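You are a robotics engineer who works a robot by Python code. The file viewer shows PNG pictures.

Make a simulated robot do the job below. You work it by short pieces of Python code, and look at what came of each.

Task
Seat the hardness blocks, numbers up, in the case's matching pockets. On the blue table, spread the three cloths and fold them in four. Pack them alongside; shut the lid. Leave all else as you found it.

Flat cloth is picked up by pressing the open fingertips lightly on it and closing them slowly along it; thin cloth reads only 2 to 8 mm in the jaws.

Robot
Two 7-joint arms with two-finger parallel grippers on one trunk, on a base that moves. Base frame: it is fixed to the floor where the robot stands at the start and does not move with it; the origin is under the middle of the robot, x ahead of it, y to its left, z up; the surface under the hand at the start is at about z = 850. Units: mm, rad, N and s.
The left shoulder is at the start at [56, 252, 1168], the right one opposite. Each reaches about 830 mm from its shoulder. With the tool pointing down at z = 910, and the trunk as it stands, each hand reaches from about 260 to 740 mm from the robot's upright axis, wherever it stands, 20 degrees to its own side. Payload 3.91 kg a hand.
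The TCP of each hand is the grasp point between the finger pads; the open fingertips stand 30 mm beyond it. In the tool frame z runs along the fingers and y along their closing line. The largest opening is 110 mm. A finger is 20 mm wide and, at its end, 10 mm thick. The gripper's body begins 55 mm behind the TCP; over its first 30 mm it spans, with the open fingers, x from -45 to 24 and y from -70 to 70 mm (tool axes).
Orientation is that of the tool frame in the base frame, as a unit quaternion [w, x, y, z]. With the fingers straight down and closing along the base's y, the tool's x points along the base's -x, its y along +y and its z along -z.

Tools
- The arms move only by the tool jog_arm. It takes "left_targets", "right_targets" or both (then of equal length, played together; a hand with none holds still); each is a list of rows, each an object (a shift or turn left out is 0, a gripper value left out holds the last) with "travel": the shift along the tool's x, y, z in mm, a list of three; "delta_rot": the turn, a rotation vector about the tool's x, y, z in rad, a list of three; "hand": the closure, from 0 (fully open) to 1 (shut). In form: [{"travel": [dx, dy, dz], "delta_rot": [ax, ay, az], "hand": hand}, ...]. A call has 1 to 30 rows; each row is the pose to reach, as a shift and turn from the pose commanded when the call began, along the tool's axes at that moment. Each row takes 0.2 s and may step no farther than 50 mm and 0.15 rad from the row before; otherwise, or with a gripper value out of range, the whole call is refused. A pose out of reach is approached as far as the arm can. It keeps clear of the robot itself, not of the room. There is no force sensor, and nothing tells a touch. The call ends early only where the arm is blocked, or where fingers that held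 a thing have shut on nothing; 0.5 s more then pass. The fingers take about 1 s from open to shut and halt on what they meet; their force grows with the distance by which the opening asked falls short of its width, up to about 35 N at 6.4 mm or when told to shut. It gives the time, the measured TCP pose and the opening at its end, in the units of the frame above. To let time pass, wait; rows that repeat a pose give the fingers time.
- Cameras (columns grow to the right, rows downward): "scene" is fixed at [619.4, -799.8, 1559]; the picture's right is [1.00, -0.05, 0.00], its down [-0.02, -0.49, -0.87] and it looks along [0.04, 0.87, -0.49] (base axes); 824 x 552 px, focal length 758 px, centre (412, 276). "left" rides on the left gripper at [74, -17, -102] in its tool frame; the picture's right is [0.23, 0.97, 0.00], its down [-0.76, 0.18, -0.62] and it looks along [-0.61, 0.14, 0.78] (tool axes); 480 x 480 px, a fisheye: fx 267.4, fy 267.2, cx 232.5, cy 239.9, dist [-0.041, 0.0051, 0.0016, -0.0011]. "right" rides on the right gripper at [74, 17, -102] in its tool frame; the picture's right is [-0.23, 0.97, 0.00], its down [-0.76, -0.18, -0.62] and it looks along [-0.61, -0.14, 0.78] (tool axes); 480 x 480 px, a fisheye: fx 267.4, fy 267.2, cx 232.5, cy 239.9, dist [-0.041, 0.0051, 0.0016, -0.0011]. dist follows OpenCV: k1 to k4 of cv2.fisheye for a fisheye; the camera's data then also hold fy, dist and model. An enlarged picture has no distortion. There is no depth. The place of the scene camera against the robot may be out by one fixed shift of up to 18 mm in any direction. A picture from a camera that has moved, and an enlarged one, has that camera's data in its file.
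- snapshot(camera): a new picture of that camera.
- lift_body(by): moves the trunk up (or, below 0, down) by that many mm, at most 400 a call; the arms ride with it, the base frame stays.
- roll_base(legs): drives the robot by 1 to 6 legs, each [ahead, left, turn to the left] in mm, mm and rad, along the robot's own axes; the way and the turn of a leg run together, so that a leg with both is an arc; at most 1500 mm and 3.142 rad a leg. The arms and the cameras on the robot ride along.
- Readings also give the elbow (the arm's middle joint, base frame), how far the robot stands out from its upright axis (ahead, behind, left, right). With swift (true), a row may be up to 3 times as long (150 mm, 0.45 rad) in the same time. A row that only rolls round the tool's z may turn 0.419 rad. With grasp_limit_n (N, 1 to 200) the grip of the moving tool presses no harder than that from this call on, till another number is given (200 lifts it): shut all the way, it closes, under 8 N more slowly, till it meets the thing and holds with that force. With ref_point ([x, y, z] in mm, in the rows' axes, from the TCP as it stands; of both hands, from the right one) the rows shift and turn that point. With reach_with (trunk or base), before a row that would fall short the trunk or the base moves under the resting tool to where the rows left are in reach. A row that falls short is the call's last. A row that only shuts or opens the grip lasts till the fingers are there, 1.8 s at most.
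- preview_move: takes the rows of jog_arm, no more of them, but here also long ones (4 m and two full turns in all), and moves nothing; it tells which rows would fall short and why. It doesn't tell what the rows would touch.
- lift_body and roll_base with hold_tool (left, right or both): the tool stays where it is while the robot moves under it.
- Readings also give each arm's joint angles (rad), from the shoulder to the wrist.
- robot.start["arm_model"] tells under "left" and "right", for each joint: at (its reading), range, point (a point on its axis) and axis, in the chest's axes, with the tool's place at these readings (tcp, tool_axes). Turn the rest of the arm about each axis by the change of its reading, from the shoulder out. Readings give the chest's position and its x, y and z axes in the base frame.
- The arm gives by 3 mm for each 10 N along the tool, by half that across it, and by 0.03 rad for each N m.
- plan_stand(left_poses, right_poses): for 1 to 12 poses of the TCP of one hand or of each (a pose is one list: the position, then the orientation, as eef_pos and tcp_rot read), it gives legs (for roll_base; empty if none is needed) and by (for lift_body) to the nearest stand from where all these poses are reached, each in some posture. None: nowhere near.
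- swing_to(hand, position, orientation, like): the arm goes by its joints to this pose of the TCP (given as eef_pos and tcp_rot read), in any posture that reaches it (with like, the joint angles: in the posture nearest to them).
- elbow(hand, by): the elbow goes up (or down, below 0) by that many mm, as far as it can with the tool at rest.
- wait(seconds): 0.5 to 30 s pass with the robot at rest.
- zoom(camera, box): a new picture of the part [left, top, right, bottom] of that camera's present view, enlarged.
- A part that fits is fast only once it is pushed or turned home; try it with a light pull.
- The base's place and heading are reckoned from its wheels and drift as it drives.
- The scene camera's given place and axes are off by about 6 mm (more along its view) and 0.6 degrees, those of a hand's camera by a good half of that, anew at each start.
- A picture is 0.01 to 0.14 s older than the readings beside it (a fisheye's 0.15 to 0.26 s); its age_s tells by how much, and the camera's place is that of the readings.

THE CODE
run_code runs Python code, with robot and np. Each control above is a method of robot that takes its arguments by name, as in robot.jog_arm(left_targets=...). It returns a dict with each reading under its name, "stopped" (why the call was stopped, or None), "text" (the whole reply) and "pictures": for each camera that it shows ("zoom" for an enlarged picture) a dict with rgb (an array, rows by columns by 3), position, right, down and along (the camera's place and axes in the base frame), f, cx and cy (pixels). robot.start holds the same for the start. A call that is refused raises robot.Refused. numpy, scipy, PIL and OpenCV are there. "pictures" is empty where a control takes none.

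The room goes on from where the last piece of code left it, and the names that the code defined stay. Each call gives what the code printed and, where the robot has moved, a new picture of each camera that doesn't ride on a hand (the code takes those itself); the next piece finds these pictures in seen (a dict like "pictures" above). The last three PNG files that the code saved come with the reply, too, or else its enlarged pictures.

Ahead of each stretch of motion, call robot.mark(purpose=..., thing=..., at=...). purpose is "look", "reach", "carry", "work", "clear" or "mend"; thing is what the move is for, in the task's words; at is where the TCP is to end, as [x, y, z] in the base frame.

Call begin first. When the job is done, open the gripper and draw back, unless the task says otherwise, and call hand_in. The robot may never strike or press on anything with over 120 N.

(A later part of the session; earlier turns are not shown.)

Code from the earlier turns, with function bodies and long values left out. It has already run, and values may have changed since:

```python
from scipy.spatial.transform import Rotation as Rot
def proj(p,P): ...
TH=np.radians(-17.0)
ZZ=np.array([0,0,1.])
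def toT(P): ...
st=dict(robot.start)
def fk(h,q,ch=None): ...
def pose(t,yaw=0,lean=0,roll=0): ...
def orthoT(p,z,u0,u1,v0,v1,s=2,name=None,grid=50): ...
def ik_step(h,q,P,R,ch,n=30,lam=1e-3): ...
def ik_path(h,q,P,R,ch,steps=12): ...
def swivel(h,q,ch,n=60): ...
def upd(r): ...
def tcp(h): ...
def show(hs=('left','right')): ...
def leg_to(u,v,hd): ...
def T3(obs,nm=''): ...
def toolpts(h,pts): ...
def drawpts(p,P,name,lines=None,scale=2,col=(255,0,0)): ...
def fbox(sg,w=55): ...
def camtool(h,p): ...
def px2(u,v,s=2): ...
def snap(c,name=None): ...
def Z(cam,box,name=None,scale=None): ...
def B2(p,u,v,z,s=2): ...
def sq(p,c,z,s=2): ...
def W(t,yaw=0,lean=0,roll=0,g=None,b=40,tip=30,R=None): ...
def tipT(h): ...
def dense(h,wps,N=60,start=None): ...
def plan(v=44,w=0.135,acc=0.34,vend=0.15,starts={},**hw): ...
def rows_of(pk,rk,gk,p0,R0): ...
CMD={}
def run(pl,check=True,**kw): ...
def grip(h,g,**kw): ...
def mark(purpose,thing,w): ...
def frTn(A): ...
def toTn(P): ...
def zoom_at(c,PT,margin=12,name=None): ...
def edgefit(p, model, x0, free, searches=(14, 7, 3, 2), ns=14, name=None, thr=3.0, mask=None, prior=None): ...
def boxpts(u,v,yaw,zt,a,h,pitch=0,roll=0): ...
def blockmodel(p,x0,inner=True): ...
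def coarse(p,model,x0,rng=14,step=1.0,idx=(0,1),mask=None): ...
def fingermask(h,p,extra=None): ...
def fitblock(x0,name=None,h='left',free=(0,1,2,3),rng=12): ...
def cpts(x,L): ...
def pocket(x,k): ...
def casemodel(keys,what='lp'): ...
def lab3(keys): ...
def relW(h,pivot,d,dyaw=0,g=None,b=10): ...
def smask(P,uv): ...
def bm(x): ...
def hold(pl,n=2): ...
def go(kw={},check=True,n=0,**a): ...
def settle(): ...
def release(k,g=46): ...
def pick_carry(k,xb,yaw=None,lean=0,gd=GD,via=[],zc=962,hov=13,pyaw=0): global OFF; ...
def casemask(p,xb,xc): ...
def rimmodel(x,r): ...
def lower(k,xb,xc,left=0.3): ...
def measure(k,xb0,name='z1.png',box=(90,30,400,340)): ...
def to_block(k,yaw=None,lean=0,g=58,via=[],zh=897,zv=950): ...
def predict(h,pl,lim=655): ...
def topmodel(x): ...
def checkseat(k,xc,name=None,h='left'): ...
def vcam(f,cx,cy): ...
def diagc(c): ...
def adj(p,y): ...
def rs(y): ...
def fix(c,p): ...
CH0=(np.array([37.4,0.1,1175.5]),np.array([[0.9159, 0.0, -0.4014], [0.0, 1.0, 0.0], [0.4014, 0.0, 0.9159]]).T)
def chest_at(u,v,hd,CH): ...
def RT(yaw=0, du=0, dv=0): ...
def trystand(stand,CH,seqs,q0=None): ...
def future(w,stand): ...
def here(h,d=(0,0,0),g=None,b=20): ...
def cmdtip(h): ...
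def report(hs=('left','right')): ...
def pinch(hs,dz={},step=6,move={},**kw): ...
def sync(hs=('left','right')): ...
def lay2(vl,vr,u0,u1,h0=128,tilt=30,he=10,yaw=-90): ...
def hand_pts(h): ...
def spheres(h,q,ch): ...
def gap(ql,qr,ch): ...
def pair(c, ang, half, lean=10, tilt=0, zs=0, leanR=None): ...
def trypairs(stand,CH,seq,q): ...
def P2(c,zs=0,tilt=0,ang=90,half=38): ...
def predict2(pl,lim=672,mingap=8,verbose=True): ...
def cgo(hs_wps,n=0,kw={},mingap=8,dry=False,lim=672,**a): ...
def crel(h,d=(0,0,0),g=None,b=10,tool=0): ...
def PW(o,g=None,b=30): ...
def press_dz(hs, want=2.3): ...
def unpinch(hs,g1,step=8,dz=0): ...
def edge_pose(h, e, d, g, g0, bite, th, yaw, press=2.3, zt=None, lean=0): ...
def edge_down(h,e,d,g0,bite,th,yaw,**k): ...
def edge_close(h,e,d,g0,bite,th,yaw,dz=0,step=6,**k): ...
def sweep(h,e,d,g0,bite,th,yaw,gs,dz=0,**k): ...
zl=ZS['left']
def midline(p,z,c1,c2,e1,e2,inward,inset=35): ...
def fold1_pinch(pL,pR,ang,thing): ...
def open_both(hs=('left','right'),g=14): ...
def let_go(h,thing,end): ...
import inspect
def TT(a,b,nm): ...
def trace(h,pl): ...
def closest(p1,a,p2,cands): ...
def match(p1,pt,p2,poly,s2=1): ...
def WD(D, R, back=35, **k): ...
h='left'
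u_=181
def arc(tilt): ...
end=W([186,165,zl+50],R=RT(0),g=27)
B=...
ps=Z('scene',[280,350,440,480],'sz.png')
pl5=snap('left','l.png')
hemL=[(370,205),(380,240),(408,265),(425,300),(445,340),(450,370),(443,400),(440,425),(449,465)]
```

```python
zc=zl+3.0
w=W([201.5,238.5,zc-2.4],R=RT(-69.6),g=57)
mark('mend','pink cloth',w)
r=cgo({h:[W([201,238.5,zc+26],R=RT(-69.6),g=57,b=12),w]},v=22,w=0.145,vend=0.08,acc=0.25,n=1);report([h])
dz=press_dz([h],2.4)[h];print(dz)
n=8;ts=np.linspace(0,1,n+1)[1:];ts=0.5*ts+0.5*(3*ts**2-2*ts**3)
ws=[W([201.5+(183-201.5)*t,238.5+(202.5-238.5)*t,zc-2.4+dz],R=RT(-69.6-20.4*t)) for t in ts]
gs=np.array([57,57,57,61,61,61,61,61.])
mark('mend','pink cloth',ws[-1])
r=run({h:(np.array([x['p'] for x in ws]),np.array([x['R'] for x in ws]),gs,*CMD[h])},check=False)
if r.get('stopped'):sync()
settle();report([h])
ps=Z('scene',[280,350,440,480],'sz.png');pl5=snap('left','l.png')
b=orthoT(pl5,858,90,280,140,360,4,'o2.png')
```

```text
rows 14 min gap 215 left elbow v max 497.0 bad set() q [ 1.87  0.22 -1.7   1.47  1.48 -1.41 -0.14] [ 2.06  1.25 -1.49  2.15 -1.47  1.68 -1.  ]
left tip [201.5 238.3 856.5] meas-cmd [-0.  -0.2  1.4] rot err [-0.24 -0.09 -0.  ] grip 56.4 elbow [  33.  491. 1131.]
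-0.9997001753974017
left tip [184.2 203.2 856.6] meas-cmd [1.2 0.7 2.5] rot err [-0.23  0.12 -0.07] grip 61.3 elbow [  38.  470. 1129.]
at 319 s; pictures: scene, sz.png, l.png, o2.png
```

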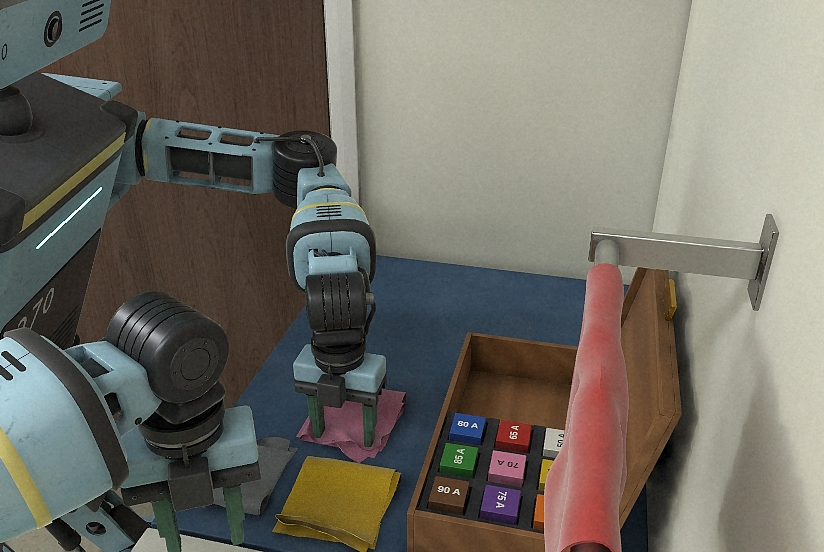

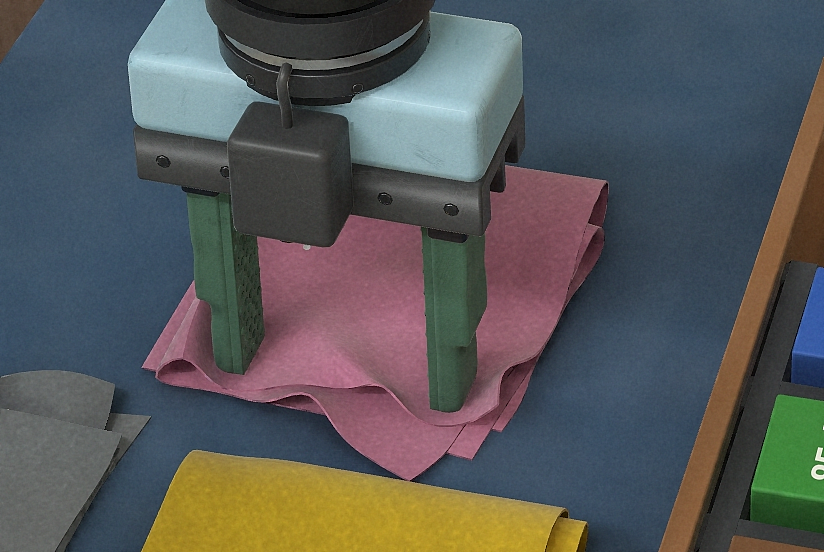

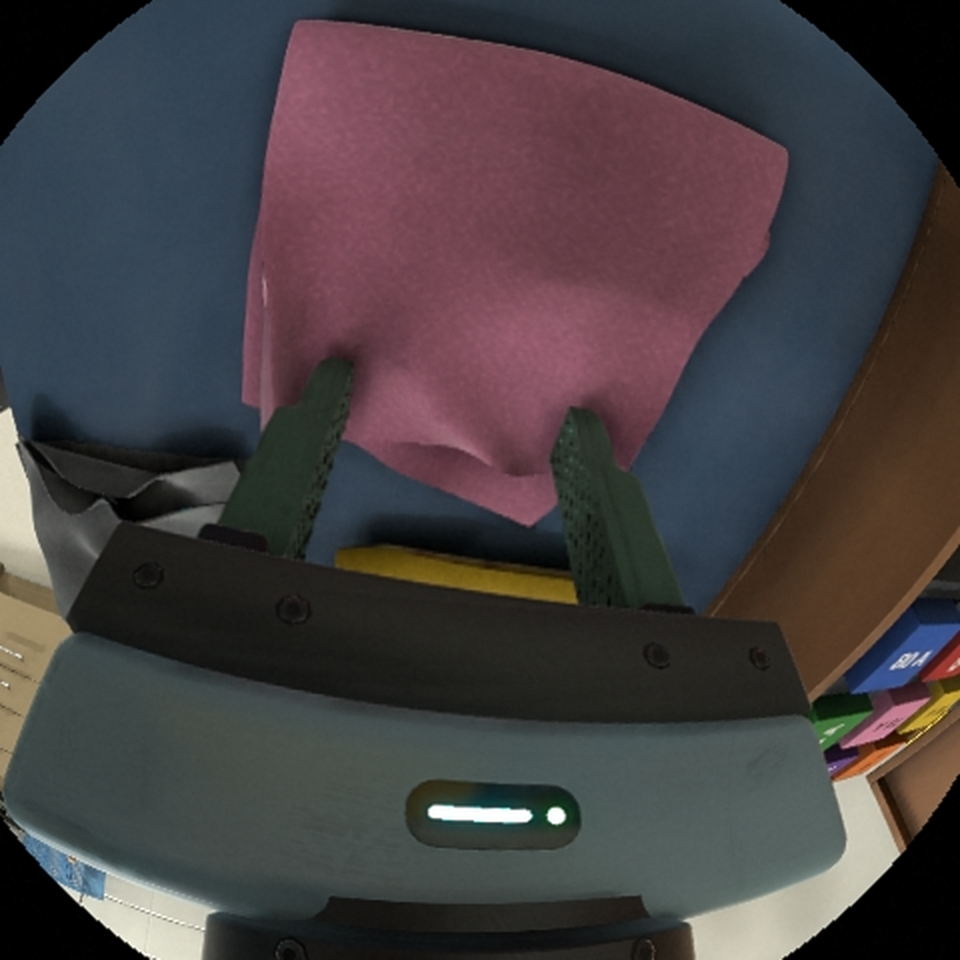

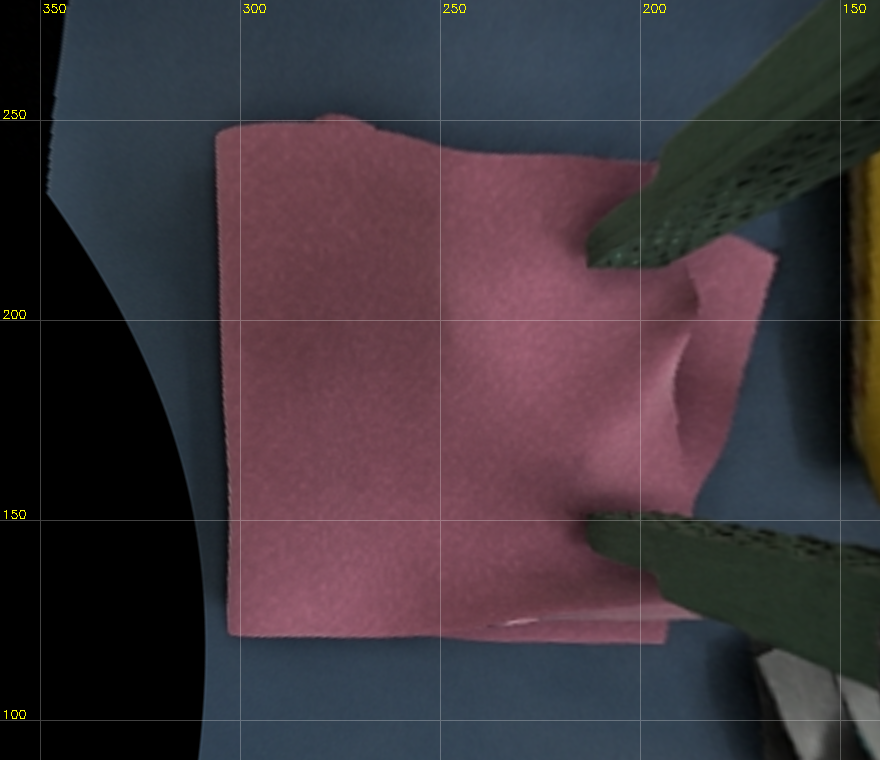

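```python
w=W([180,172,zl+30],R=RT(-90),g=61)
mark('mend','pink cloth',W([178,166,zl],R=RT(-90)))
r=cgo({h:[crel(h,(0,0,26),b=8),w]},v=22);settle();report([h])
ps=Z('scene',[290,380,420,480],'sz.png');pl5=snap('left','l.png')
b=orthoT(pl5,856,100,270,130,320,5,'o2.png',grid=10)
```

```text
rows 5 min gap 152 left elbow v max 471.0 bad set() q [ 1.91  0.08 -1.68  1.47  1.51 -1.45 -0.36] [ 2.06  1.25 -1.49  2.15 -1.47  1.68 -1.  ]
left tip [180.3 171.7 883.9] meas-cmd [ 0.3 -0.3 -0.6] rot err [ 0.    0.   -0.01] grip 61.4 elbow [  44.  446. 1144.]
at 321 s; pictures: scene, sz.png, l.png, o2.png
```

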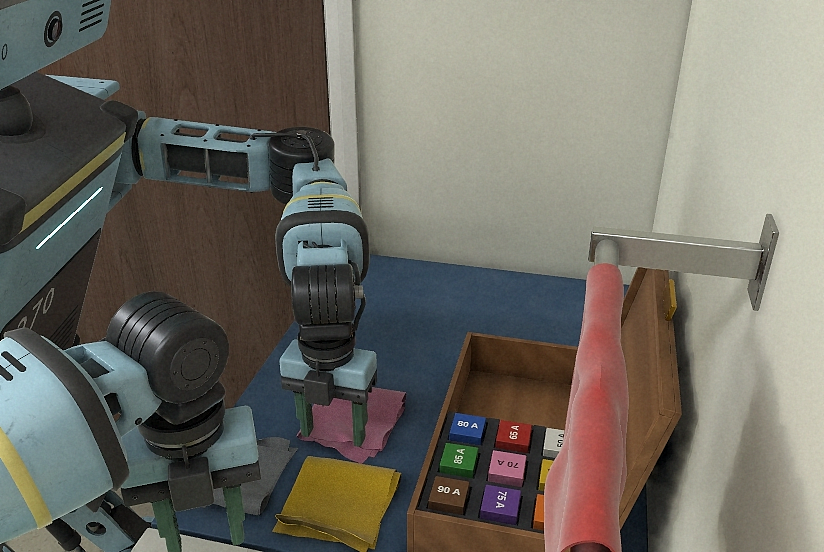

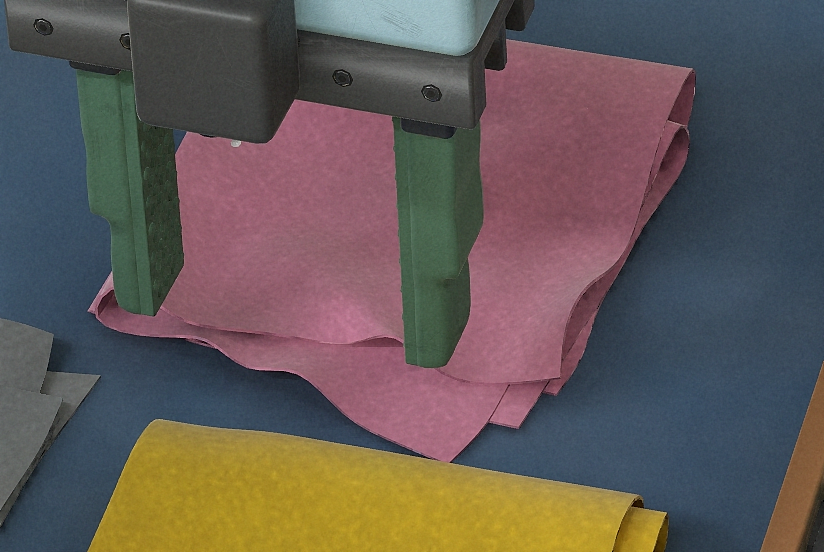

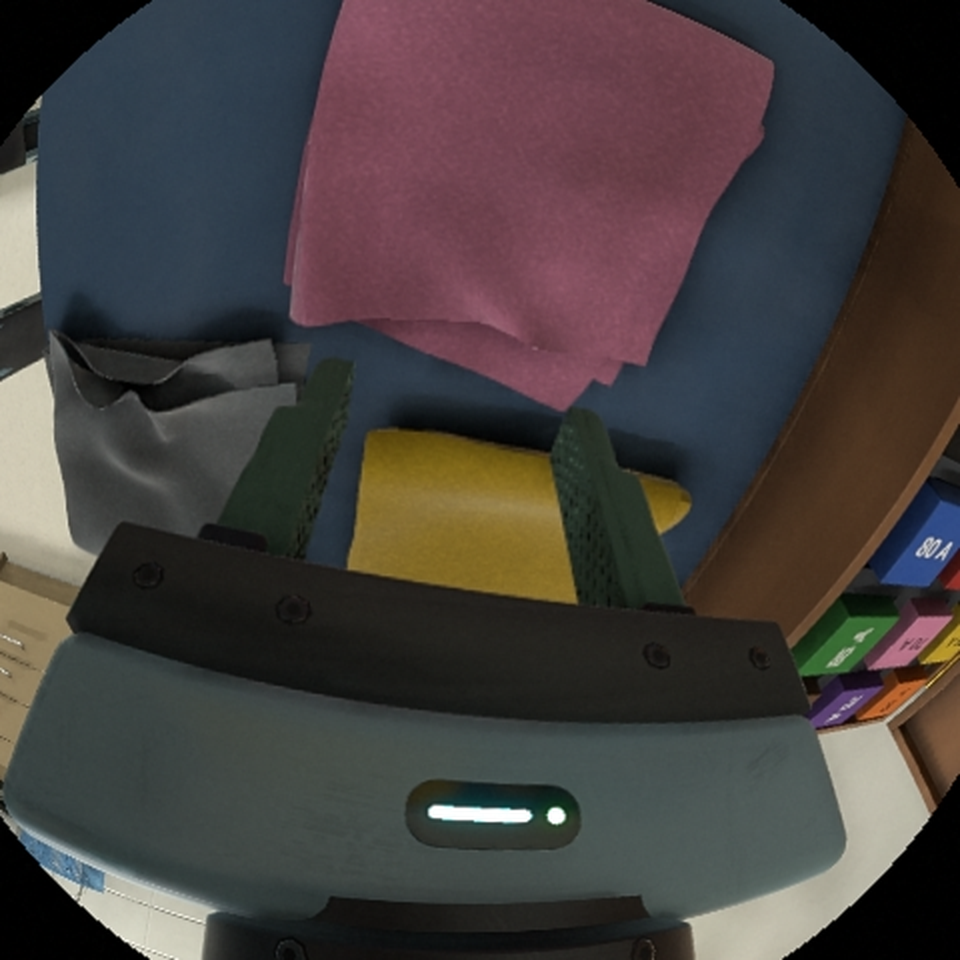

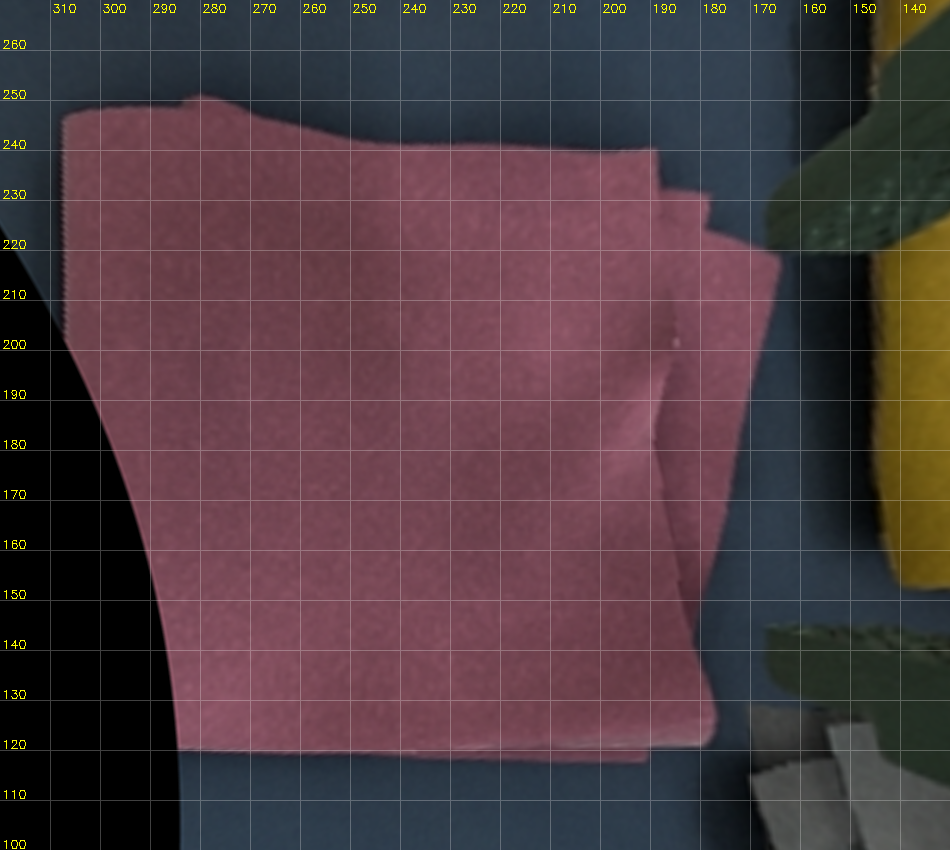

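```python
Rq=RT(-90)
w=W([176.5,167,zl-2.2],R=Rq,g=61)
mark('mend','pink cloth',W([196,180,zl-2],R=Rq))
r=cgo({h:[dict(w,p=w['p']+12*ZZ,b=5),w]},v=18,vend=0.08,acc=0.25,n=1);report([h])
dz=press_dz([h],2.2)[h];print(dz)
r=cgo({h:[W([196.5,180.5,zl-2.2+dz],R=Rq,g=61)]},v=6,acc=0.4,vend=0.3,n=1);report([h])
mark('clear','pink cloth',W([190,200,zl+60],R=Rq))
r=cgo({h:[crel(h,(0,-2,24),b=8),W([186,200,zl+62],R=RT(-80),g=50)]},v=26);settle()
ps=Z('scene',[290,380,420,480],'sz.png');pl5=snap('left','l.png')
b=orthoT(pl5,856,100,270,130,320,5,'o2.png',grid=10)
```

```text
rows 5 min gap 151 left elbow v max 445.0 bad set() q [ 1.87  0.06 -1.72  1.45  1.48 -1.4  -0.35] [ 2.06  1.25 -1.49  2.15 -1.47  1.68 -1.  ]
left tip [176.7 167.4 854.4] meas-cmd [0.2 0.4 2.1] rot err [-0.23  0.12 -0.17] grip 61.2 elbow [  44.  441. 1126.]
-0.0997000089997302
rows 6 min gap 155 left elbow v max 443.0 bad set() q [ 1.86  0.07 -1.71  1.38  1.48 -1.41 -0.43] [ 2.06  1.25 -1.49  2.15 -1.47  1.68 -1.  ]
left tip [195.4 178.7 855.2] meas-cmd [-1.1 -1.8  3. ] rot err [-0.32  0.05  0.09] grip 61.1 elbow [  43.  443. 1126.]
rows 6 min gap 164 left elbow v max 471.0 bad set() q [ 1.96  0.16 -1.64  1.51  1.55 -1.5  -0.22] [ 2.06  1.25 -1.49  2.15 -1.47  1.68 -1.  ]
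at 326 s; pictures: scene, sz.png, l.png, o2.png
```

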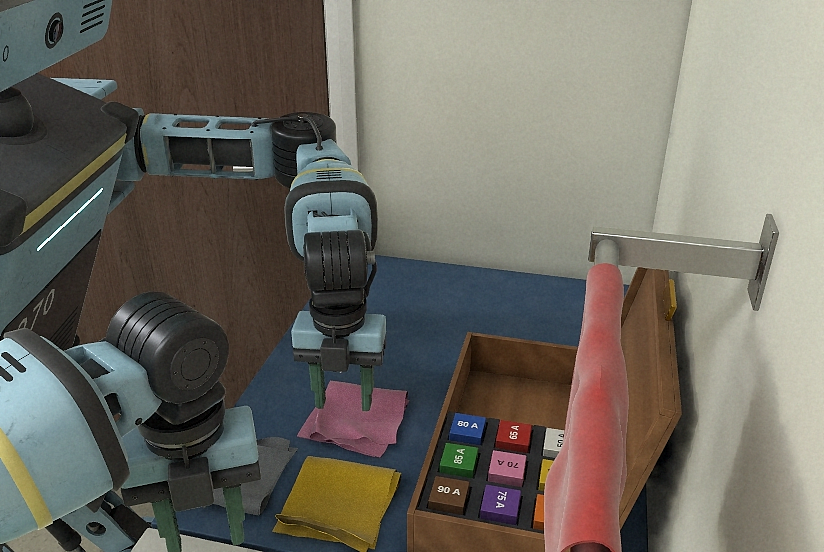

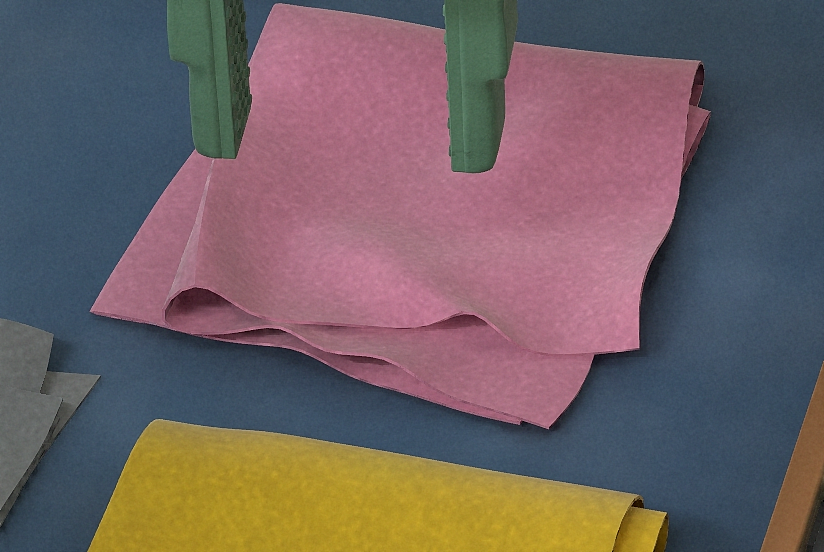

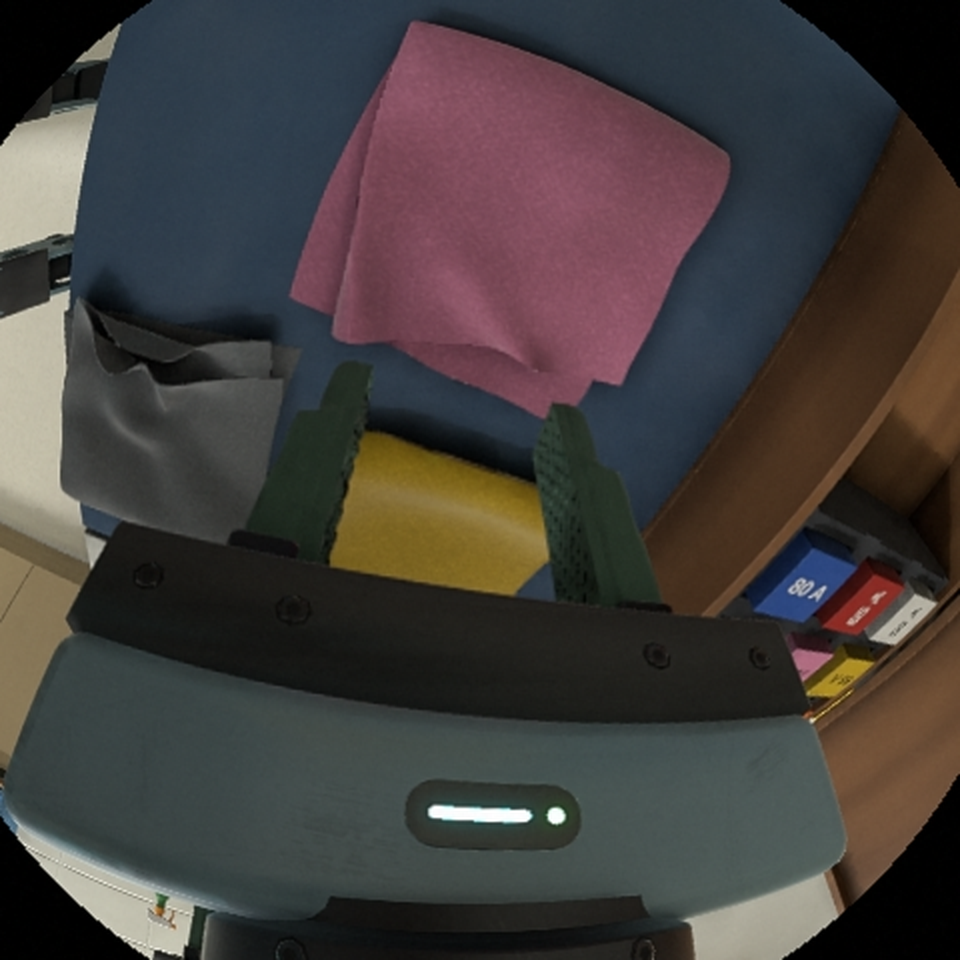

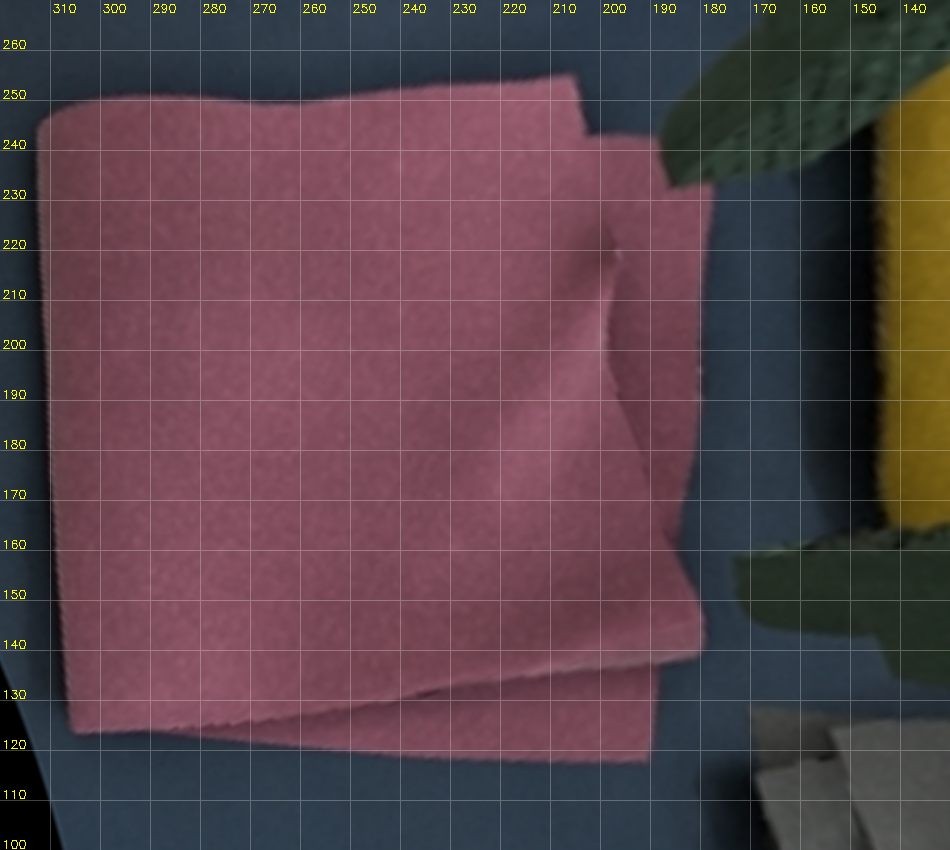

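```python
Rq=RT(-90)
w=W([261.5,217,zl-2.0],R=Rq,g=13)
mark('mend','pink cloth',W([256,196,zl-2],R=Rq))
r=cgo({h:[W([261,217,zl+24],R=Rq,g=13,b=14),w]},v=22,vend=0.08,acc=0.25,n=1);report([h])
dz=press_dz([h],2.0)[h];print(dz)
r=cgo({h:[W([255,196,zl-2.0+dz],R=Rq,g=13)]},v=6,acc=0.4,vend=0.3,n=1);report([h])
mark('clear','pink cloth',W([200,235,zl+80],R=Rq))
r=cgo({h:[crel(h,(0,0,28),b=10),W([195,225,zl+80],R=RT(-55),g=40)]},v=30);settle()
ps=Z('scene',[290,370,430,480],'sz.png');pl5=snap('left','l.png')
b=orthoT(pl5,856,100,270,130,320,5,'o2.png',grid=10)
```

```text
rows 9 min gap 181 left elbow v max 469.0 bad set() q [ 1.86  0.04 -1.69  1.09  1.52 -1.41 -0.69] [ 2.06  1.25 -1.49  2.15 -1.46  1.68 -1.  ]
left tip [261.2 217.  855.5] meas-cmd [-0.3  0.   3. ] rot err [0.02 0.16 0.09] grip 13.4 elbow [  46.  431. 1125.]
1.0001200895868578
rows 6 min gap 203 left elbow v max 429.0 bad set() q [ 1.86 -0.01 -1.68  1.08  1.51 -1.41 -0.66] [ 2.06  1.25 -1.49  2.15 -1.47  1.68 -1.  ]
left tip [256.  197.5 855.8] meas-cmd [1.  1.5 2.3] rot err [-0.11  0.34  0.09] grip 13.1 elbow [  47.  418. 1124.]
rows 8 min gap 197 left elbow v max 489.0 bad set() q [ 1.98  0.21 -1.61  1.52  1.57 -1.53  0.16] [ 2.06  1.25 -1.49  2.15 -1.47  1.68 -1.  ]
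at 332 s; pictures: scene, sz.png, l.png, o2.png
```

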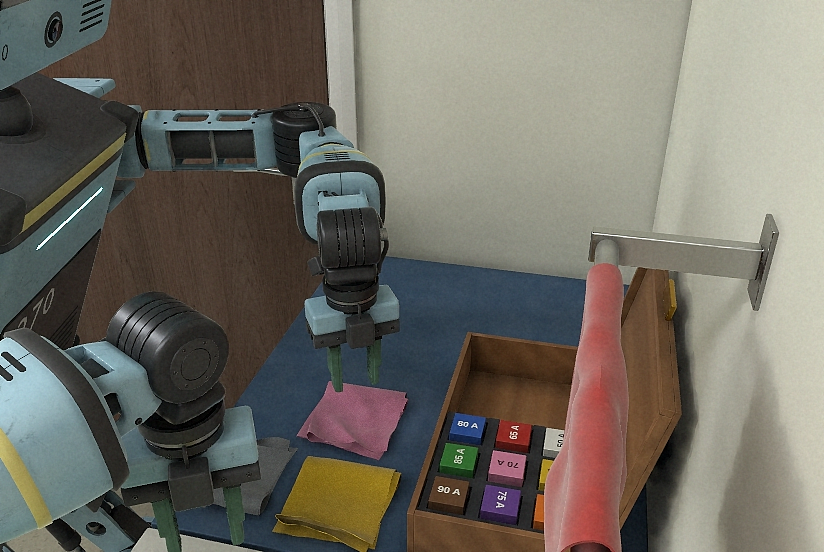

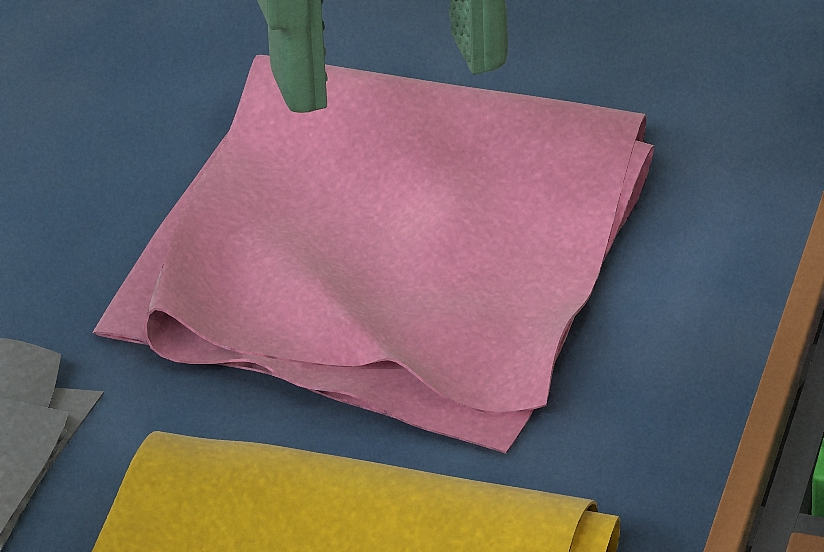

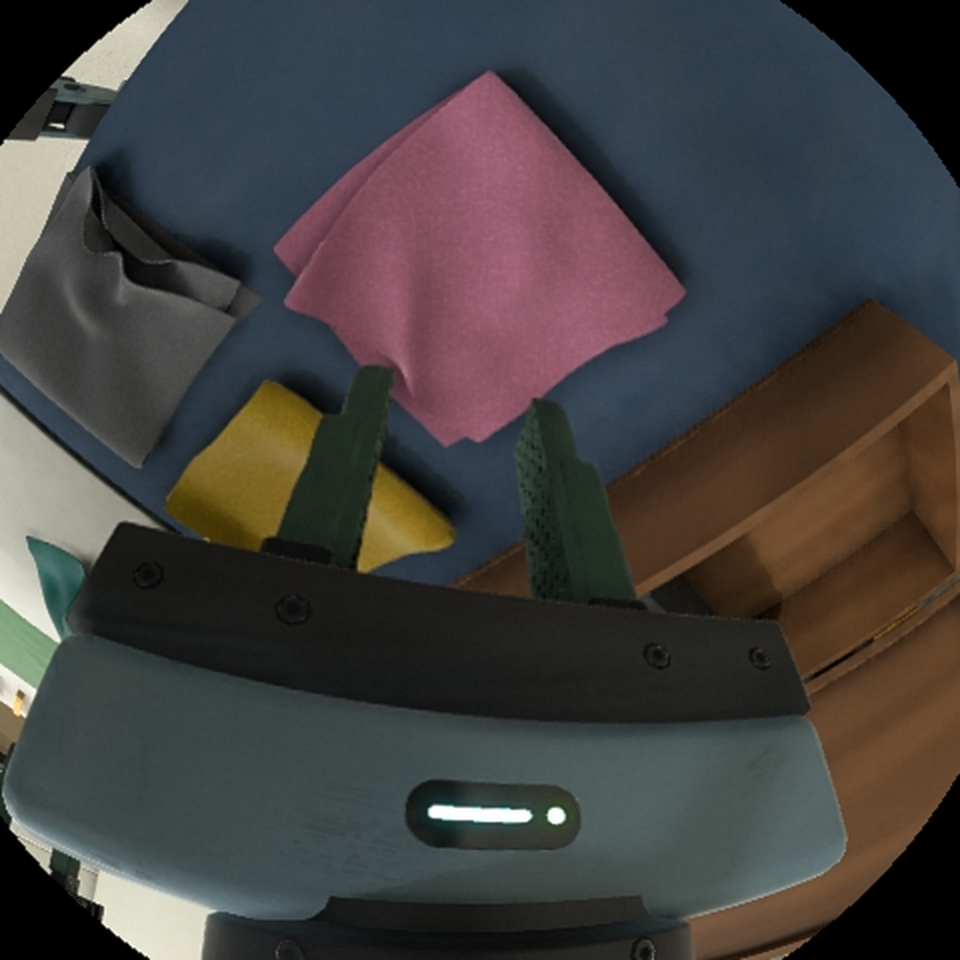

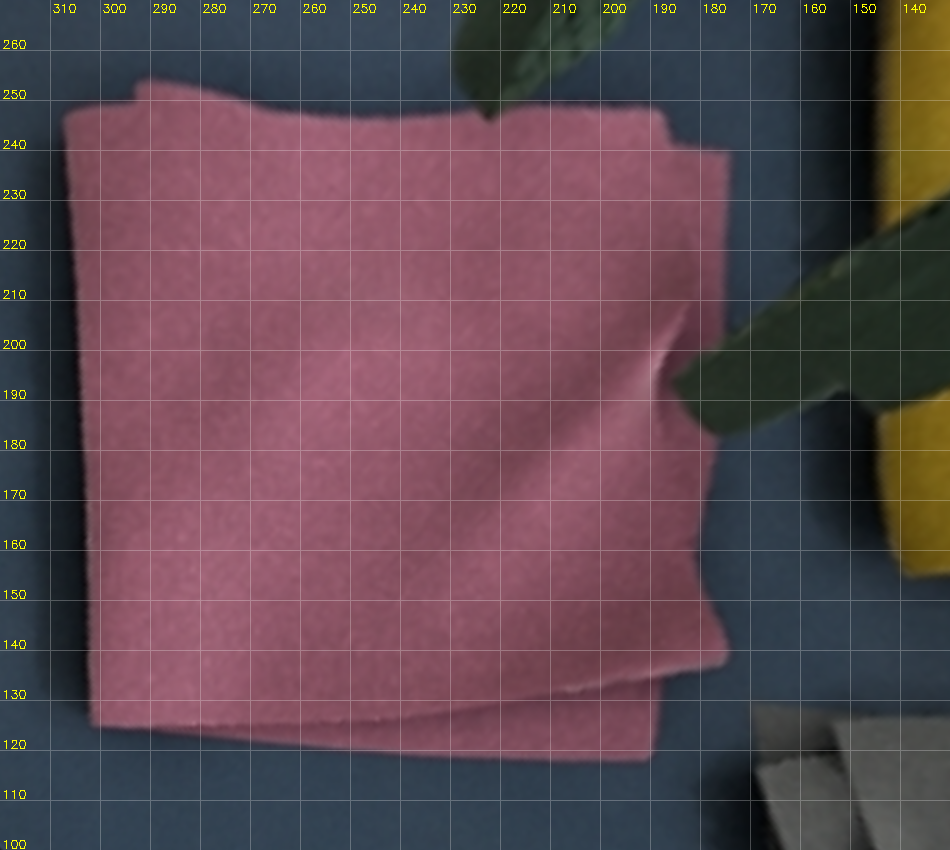

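```python
SC=(-258,120,-10)
seq=[([214,140,900],RT(0)),([214,140,853],RT(0)),([214,140,1053],RT(0)),([414,252,1053],RT(0,5,-10)),([414,252,985],RT(0,3,-15)),([414,355,872],RT(0,0,-10)),([414,355,980],RT(0)),([68,52,900],RT(0)),([68,52,853],RT(0)),([68,52,1053],RT(0)),([414,368,1053],RT(0,5,8)),([414,262,885],RT(0,0,10)),([185,295,853],RT(0))]
trystand(SC,CH0,dict(left=seq))
leg=leg_to(*SC);print(leg)
```

```text
stand (-258, 120, -10) z 1176.0
   left [214, 140, 900] err 0.0 [ 1.95  0.52 -1.67  1.84  1.51 -1.47  1.5 ] elbow [ 164.  443. 1154.]  
   left [214, 140, 853] err 0.0 [ 1.88  0.51 -1.72  1.81  1.43 -1.4   1.5 ] elbow [ 163.  439. 1130.]  
   left [214, 140, 1053] err 0.0 [ 2.19  0.51 -1.51  1.8   1.78 -1.69  1.48] elbow [ 158.  441. 1231.]  
   left [414, 252, 1053] err 0.0 [ 2.11  0.61 -1.48  1.17  1.67 -1.58  0.75] elbow [ 152.  471. 1208.]  
   left [414, 252, 985] err 0.0 [ 1.98  0.65 -1.47  1.18  1.7  -1.45  0.7 ] elbow [ 150.  485. 1170.]  
   left [414, 355, 872] err 0.0 [ 1.82  0.75 -1.53  1.08  1.66 -1.37  0.48] elbow [ 133.  515. 1127.]  
   left [414, 355, 980] err 0.0 [ 2.04  0.7  -1.57  1.12  1.59 -1.62  0.59] elbow [ 142.  501. 1183.]  
   left [68, 52, 900] err 0.0 [ 1.9   0.21 -1.65  2.05  1.45 -1.53  2.02] elbow [ 173.  342. 1137.]  
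   left [68, 52, 853] err 0.0 [ 1.83  0.21 -1.73  2.01  1.35 -1.47  2.  ] elbow [ 170.  341. 1111.]  
   left [68, 52, 1053] err 0.0 [ 2.14  0.2  -1.38  2.    1.8  -1.71  2.01] elbow [ 169.  339. 1224.]  
   left [414, 368, 1053] err 0.0 [ 2.12  0.7  -1.48  1.19  1.43 -1.79  0.64] elbow [ 140.  501. 1207.]  
   left [414, 262, 885] err 0.0 [ 1.87  0.42 -1.56  0.98  1.38 -1.6   0.75] elbow [ 169.  409. 1131.]  
   left [185, 295, 853] err 0.0 [ 1.71  1.   -1.55  2.13  1.33 -1.47  1.32] elbow [  82.  583. 1112.]  
[32.29806574000454, -8.026232383024803, -0.357238898038469]
at 332 s; pictures: none, as the robot has not moved
```

```python
w=W([212,140,zl+50],R=RT(0),g=42)
mark('reach','yellow cloth',w)
r=upd(robot.roll_base(legs=[leg]));sync();report()
print(st['robot x, y, heading'], toT(np.r_[st['robot x, y, heading'][:2],0]), np.degrees(st['robot x, y, heading'][2]-TH))
r=cgo({h:[w]},w=0.145);settle();report([h])
ps=Z('scene',[260,430,420,552],'sz.png');pl5=snap('left','l.png')
b=orthoT(pl5,856,110,300,0,200,5,'o2.png',grid=10)
```

```text
left tip [229.1  41.6 934.6] meas-cmd [0. 0. 0.] rot err [0. 0. 0.] grip 38.5 elbow [ 172.  344. 1170.]
right tip [  78.1 -276.2  999.2] meas-cmd [0. 0. 0.] rot err [0. 0. 0.] grip 44.2 elbow [-168. -459. 1180.]
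[129.9, 44.2, -0.474] [-258.81  117.67    0.  ] -10.158199489201017
rows 12 min gap 209 left elbow v max 443.0 bad set() q [ 1.96  0.51 -1.67  1.84  1.52 -1.47  1.5 ] [ 2.06  1.25 -1.49  2.15 -1.47  1.68 -1.  ]
left tip [212.2 140.2 903.9] meas-cmd [ 0.2  0.2 -0.6] rot err [ 0.08 -0.24 -0.09] grip 41.5 elbow [ 162.  444. 1154.]
Traceback (most recent call last):
  File "code130", line 7, in <module>
    ps=Z('scene',[260,430,420,552],'sz.png');pl5=snap('left','l.png')
  File "code15", line 16, in Z
    p=fix(cam,robot.zoom(camera=cam,box=[int(round(b)) for b in box])['pictures']['zoom'])
  File "code44", line 20, in fix
    elif c=='scene': p=adj(p,SC)
                       ~~~^^^^^^
  File "code44", line 12, in adj
    p=dict(p);R=Rot.from_rotvec(np.array(y[3:6])/1000).as_matrix();p['position']=p['position']+y[:3]
                ~~~~~~~~~~~~~~~^^^^^^^^^^^^^^^^^^^^^^^
ValueError: Expected `rot_vec` to have shape (3,) or (N, 3), got (0,)
at 337 s; pictures: scene, 667_zoom.png
```

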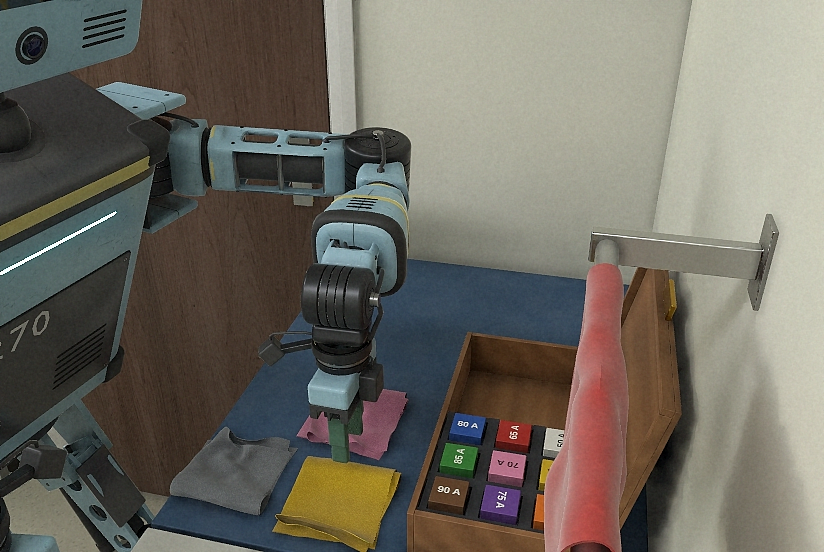

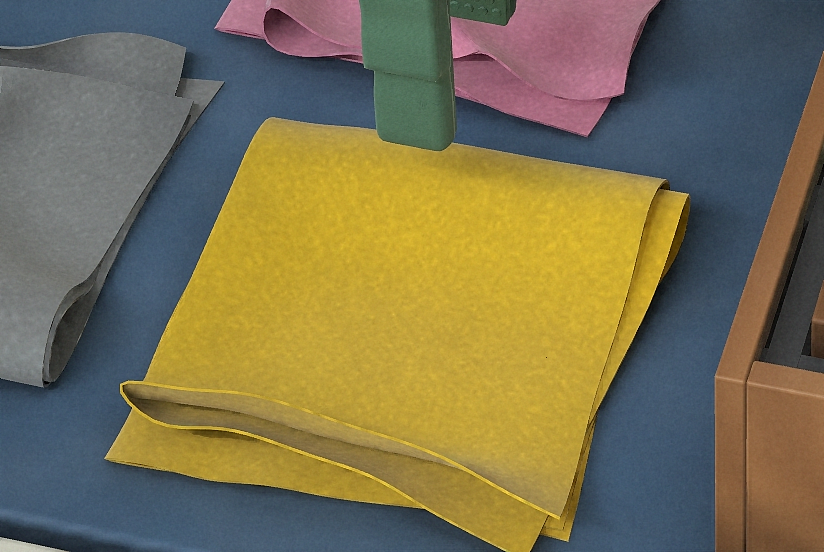

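```python
STAND_C=SC
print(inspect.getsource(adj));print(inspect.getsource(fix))
raw=robot.zoom(camera='scene',box=[290,370,430,480])['pictures']['zoom']
for k in ('position','right','down','along','f','cx','cy'): print(k,raw[k],ps[k])
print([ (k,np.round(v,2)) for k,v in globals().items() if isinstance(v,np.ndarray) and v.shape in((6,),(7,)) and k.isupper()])
```

```text
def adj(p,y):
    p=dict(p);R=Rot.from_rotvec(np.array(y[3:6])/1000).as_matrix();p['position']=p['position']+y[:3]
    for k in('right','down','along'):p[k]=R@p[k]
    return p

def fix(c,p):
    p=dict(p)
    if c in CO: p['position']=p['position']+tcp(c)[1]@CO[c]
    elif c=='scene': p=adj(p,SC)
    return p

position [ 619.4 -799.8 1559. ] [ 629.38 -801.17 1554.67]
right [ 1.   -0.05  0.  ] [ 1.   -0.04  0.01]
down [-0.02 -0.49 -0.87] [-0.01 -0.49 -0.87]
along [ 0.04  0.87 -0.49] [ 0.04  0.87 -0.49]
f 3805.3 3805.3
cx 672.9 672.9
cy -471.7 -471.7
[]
at 337 s; pictures: 669_zoom.png
```

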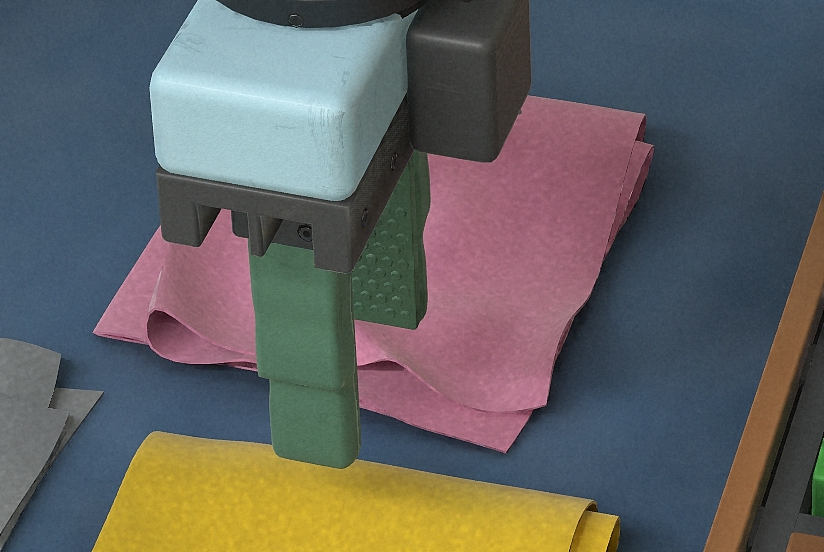

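```python
A0=np.array([raw[k] for k in('right','down','along')],float);A1=np.array([ps[k] for k in('right','down','along')],float)
Rf,err=Rot.align_vectors(A1,A0)
SC=np.r_[np.array(ps['position'])-np.array(raw['position']),Rf.as_rotvec()*1000];print(SC,err)
ps=Z('scene',[260,430,420,552],'sz.png');pl5=snap('left','l.png')
b=orthoT(pl5,856,110,300,0,200,5,'o2.png',grid=10)
p,R=tcp('left');g=st['left_grip_width']
for s in (1,-1):
    for x in (10,-10):
        P=p+30*R[:,2]+s*(g/2+(10 if s<0 else 0))*R[:,1]+x*R[:,0];print(s,x,toT(P).round(),proj(ps,P[None]).round())
```

```text
[ 9.98 -1.37 -4.33  4.38 -9.2   3.63] 0.0
1 10 [202. 161. 904.] [[437.   9.]]
1 -10 [222. 161. 904.] [[504.  21.]]
-1 10 [202. 109. 904.] [[376. 132.]]
-1 -10 [222. 109. 904.] [[446. 145.]]
at 337 s; pictures: sz.png, l.png, o2.png
```

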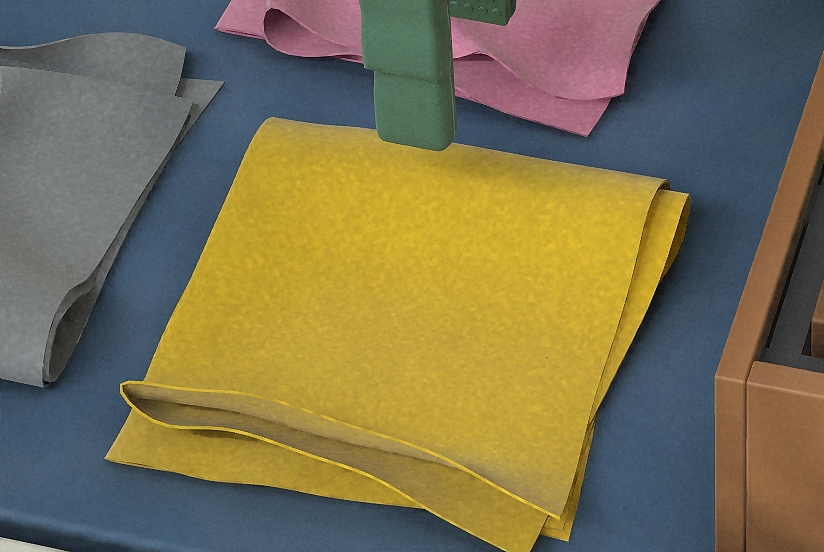

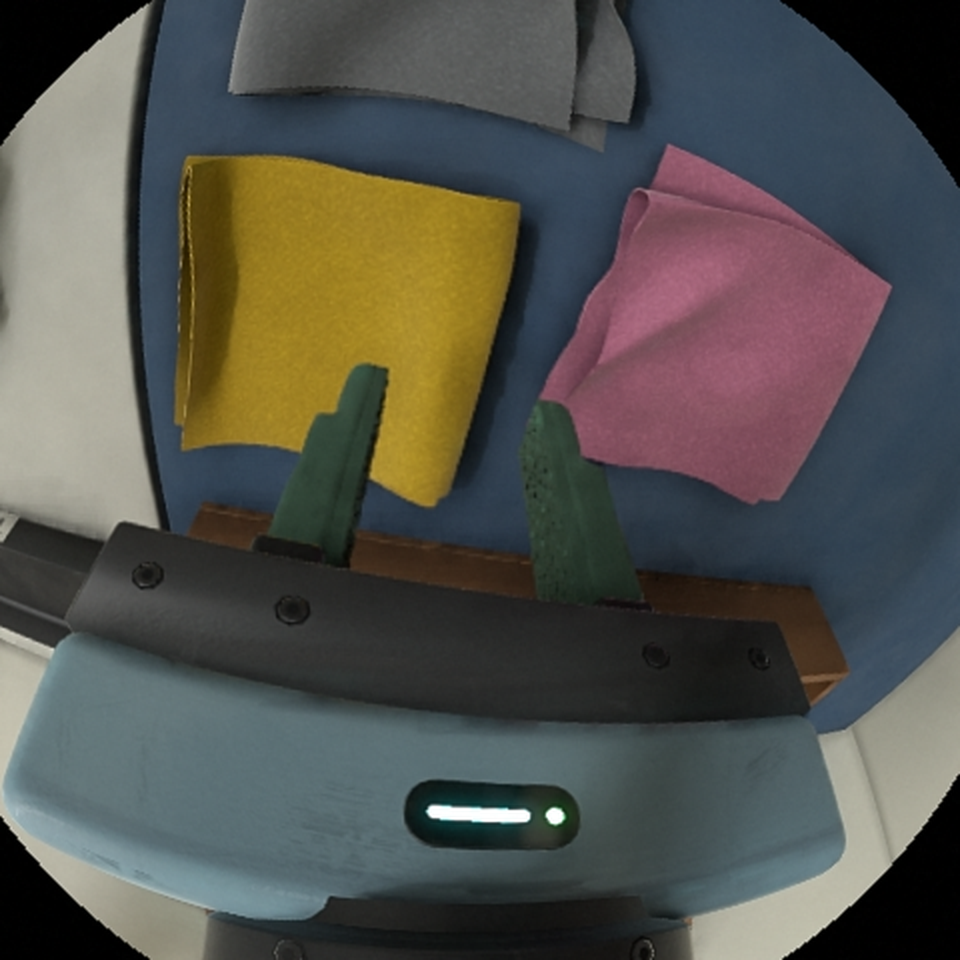

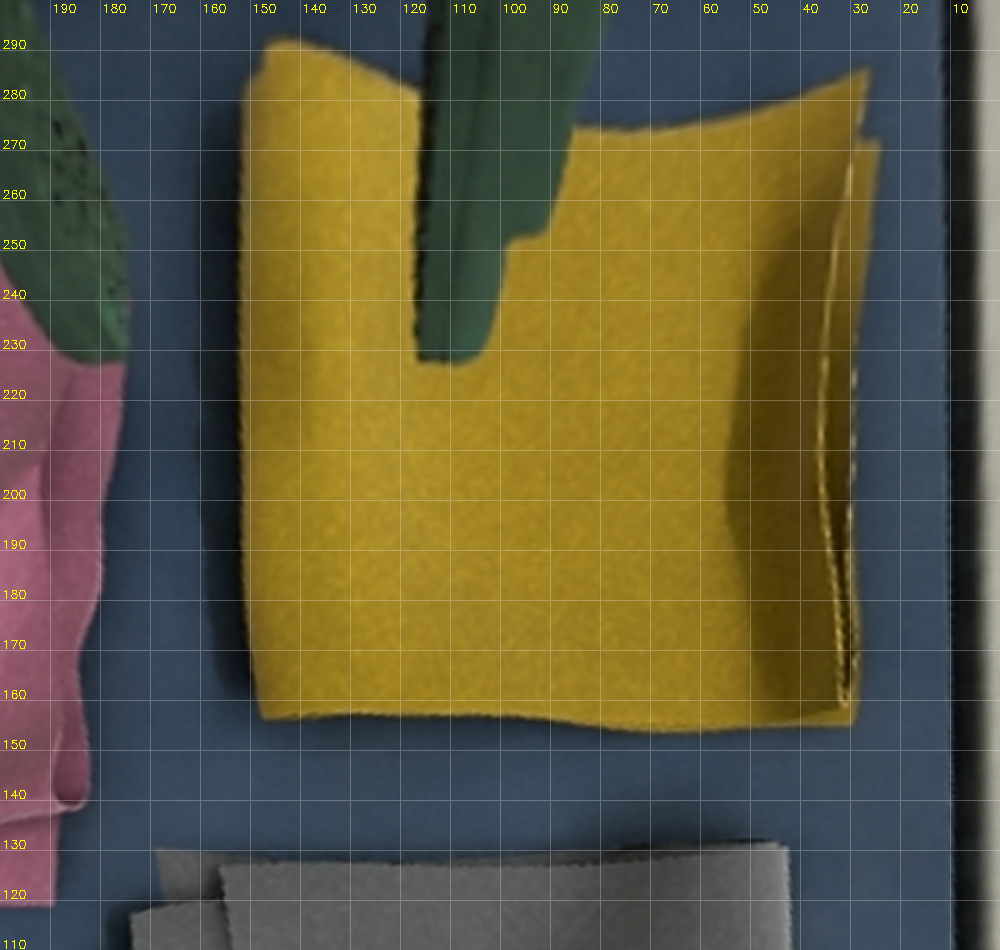

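```python
e=np.array([216,151.]);d=(0,-1);EA=(h,e,d,32,25,1.8,0)
w=edge_pose(h,e,d,32,32,25,1.8,0,press=2.5)
mark('reach','yellow cloth',w)
r=cgo({h:[dict(w,p=w['p']+24*ZZ,b=6),w]},v=18,vend=0.08,acc=0.25,n=1);report([h])
dz=press_dz([h],4.2)[h];print(dz)
pz5=Z('left',[150,110,330,290],'lz0.png')
mark('work','yellow cloth',edge_pose(h,e,d,4,32,25,1.8,0))
r=sweep(*EA,gs=[28,24,20,16,16],press=2.5,dz=dz)
pz5=Z('left',[150,110,330,290],'lz.png');ps=Z('scene',[290,420,420,510],'sz.png')
```

```text
rows 7 min gap 289 left elbow v max 454.0 bad set() q [ 1.84  0.54 -1.69  1.82  1.41 -1.36  1.47] [ 2.05  1.25 -1.49  2.15 -1.47  1.68 -1.  ]
left tip [216.6 141.8 854.9] meas-cmd [ 0.6 -0.2  3. ] rot err [ 0.1  -0.27 -0.08] grip 32.5 elbow [ 158.  453. 1128.]
-1.1993291357469618
left tip [216.6 134.6 854.9] meas-cmd [0.6 0.6 4.5] rot err [ 0.27 -0.45  0.06] grip 15.2 elbow [ 158.  451. 1125.]
at 339 s; pictures: scene, lz0.png, lz.png, sz.png
```

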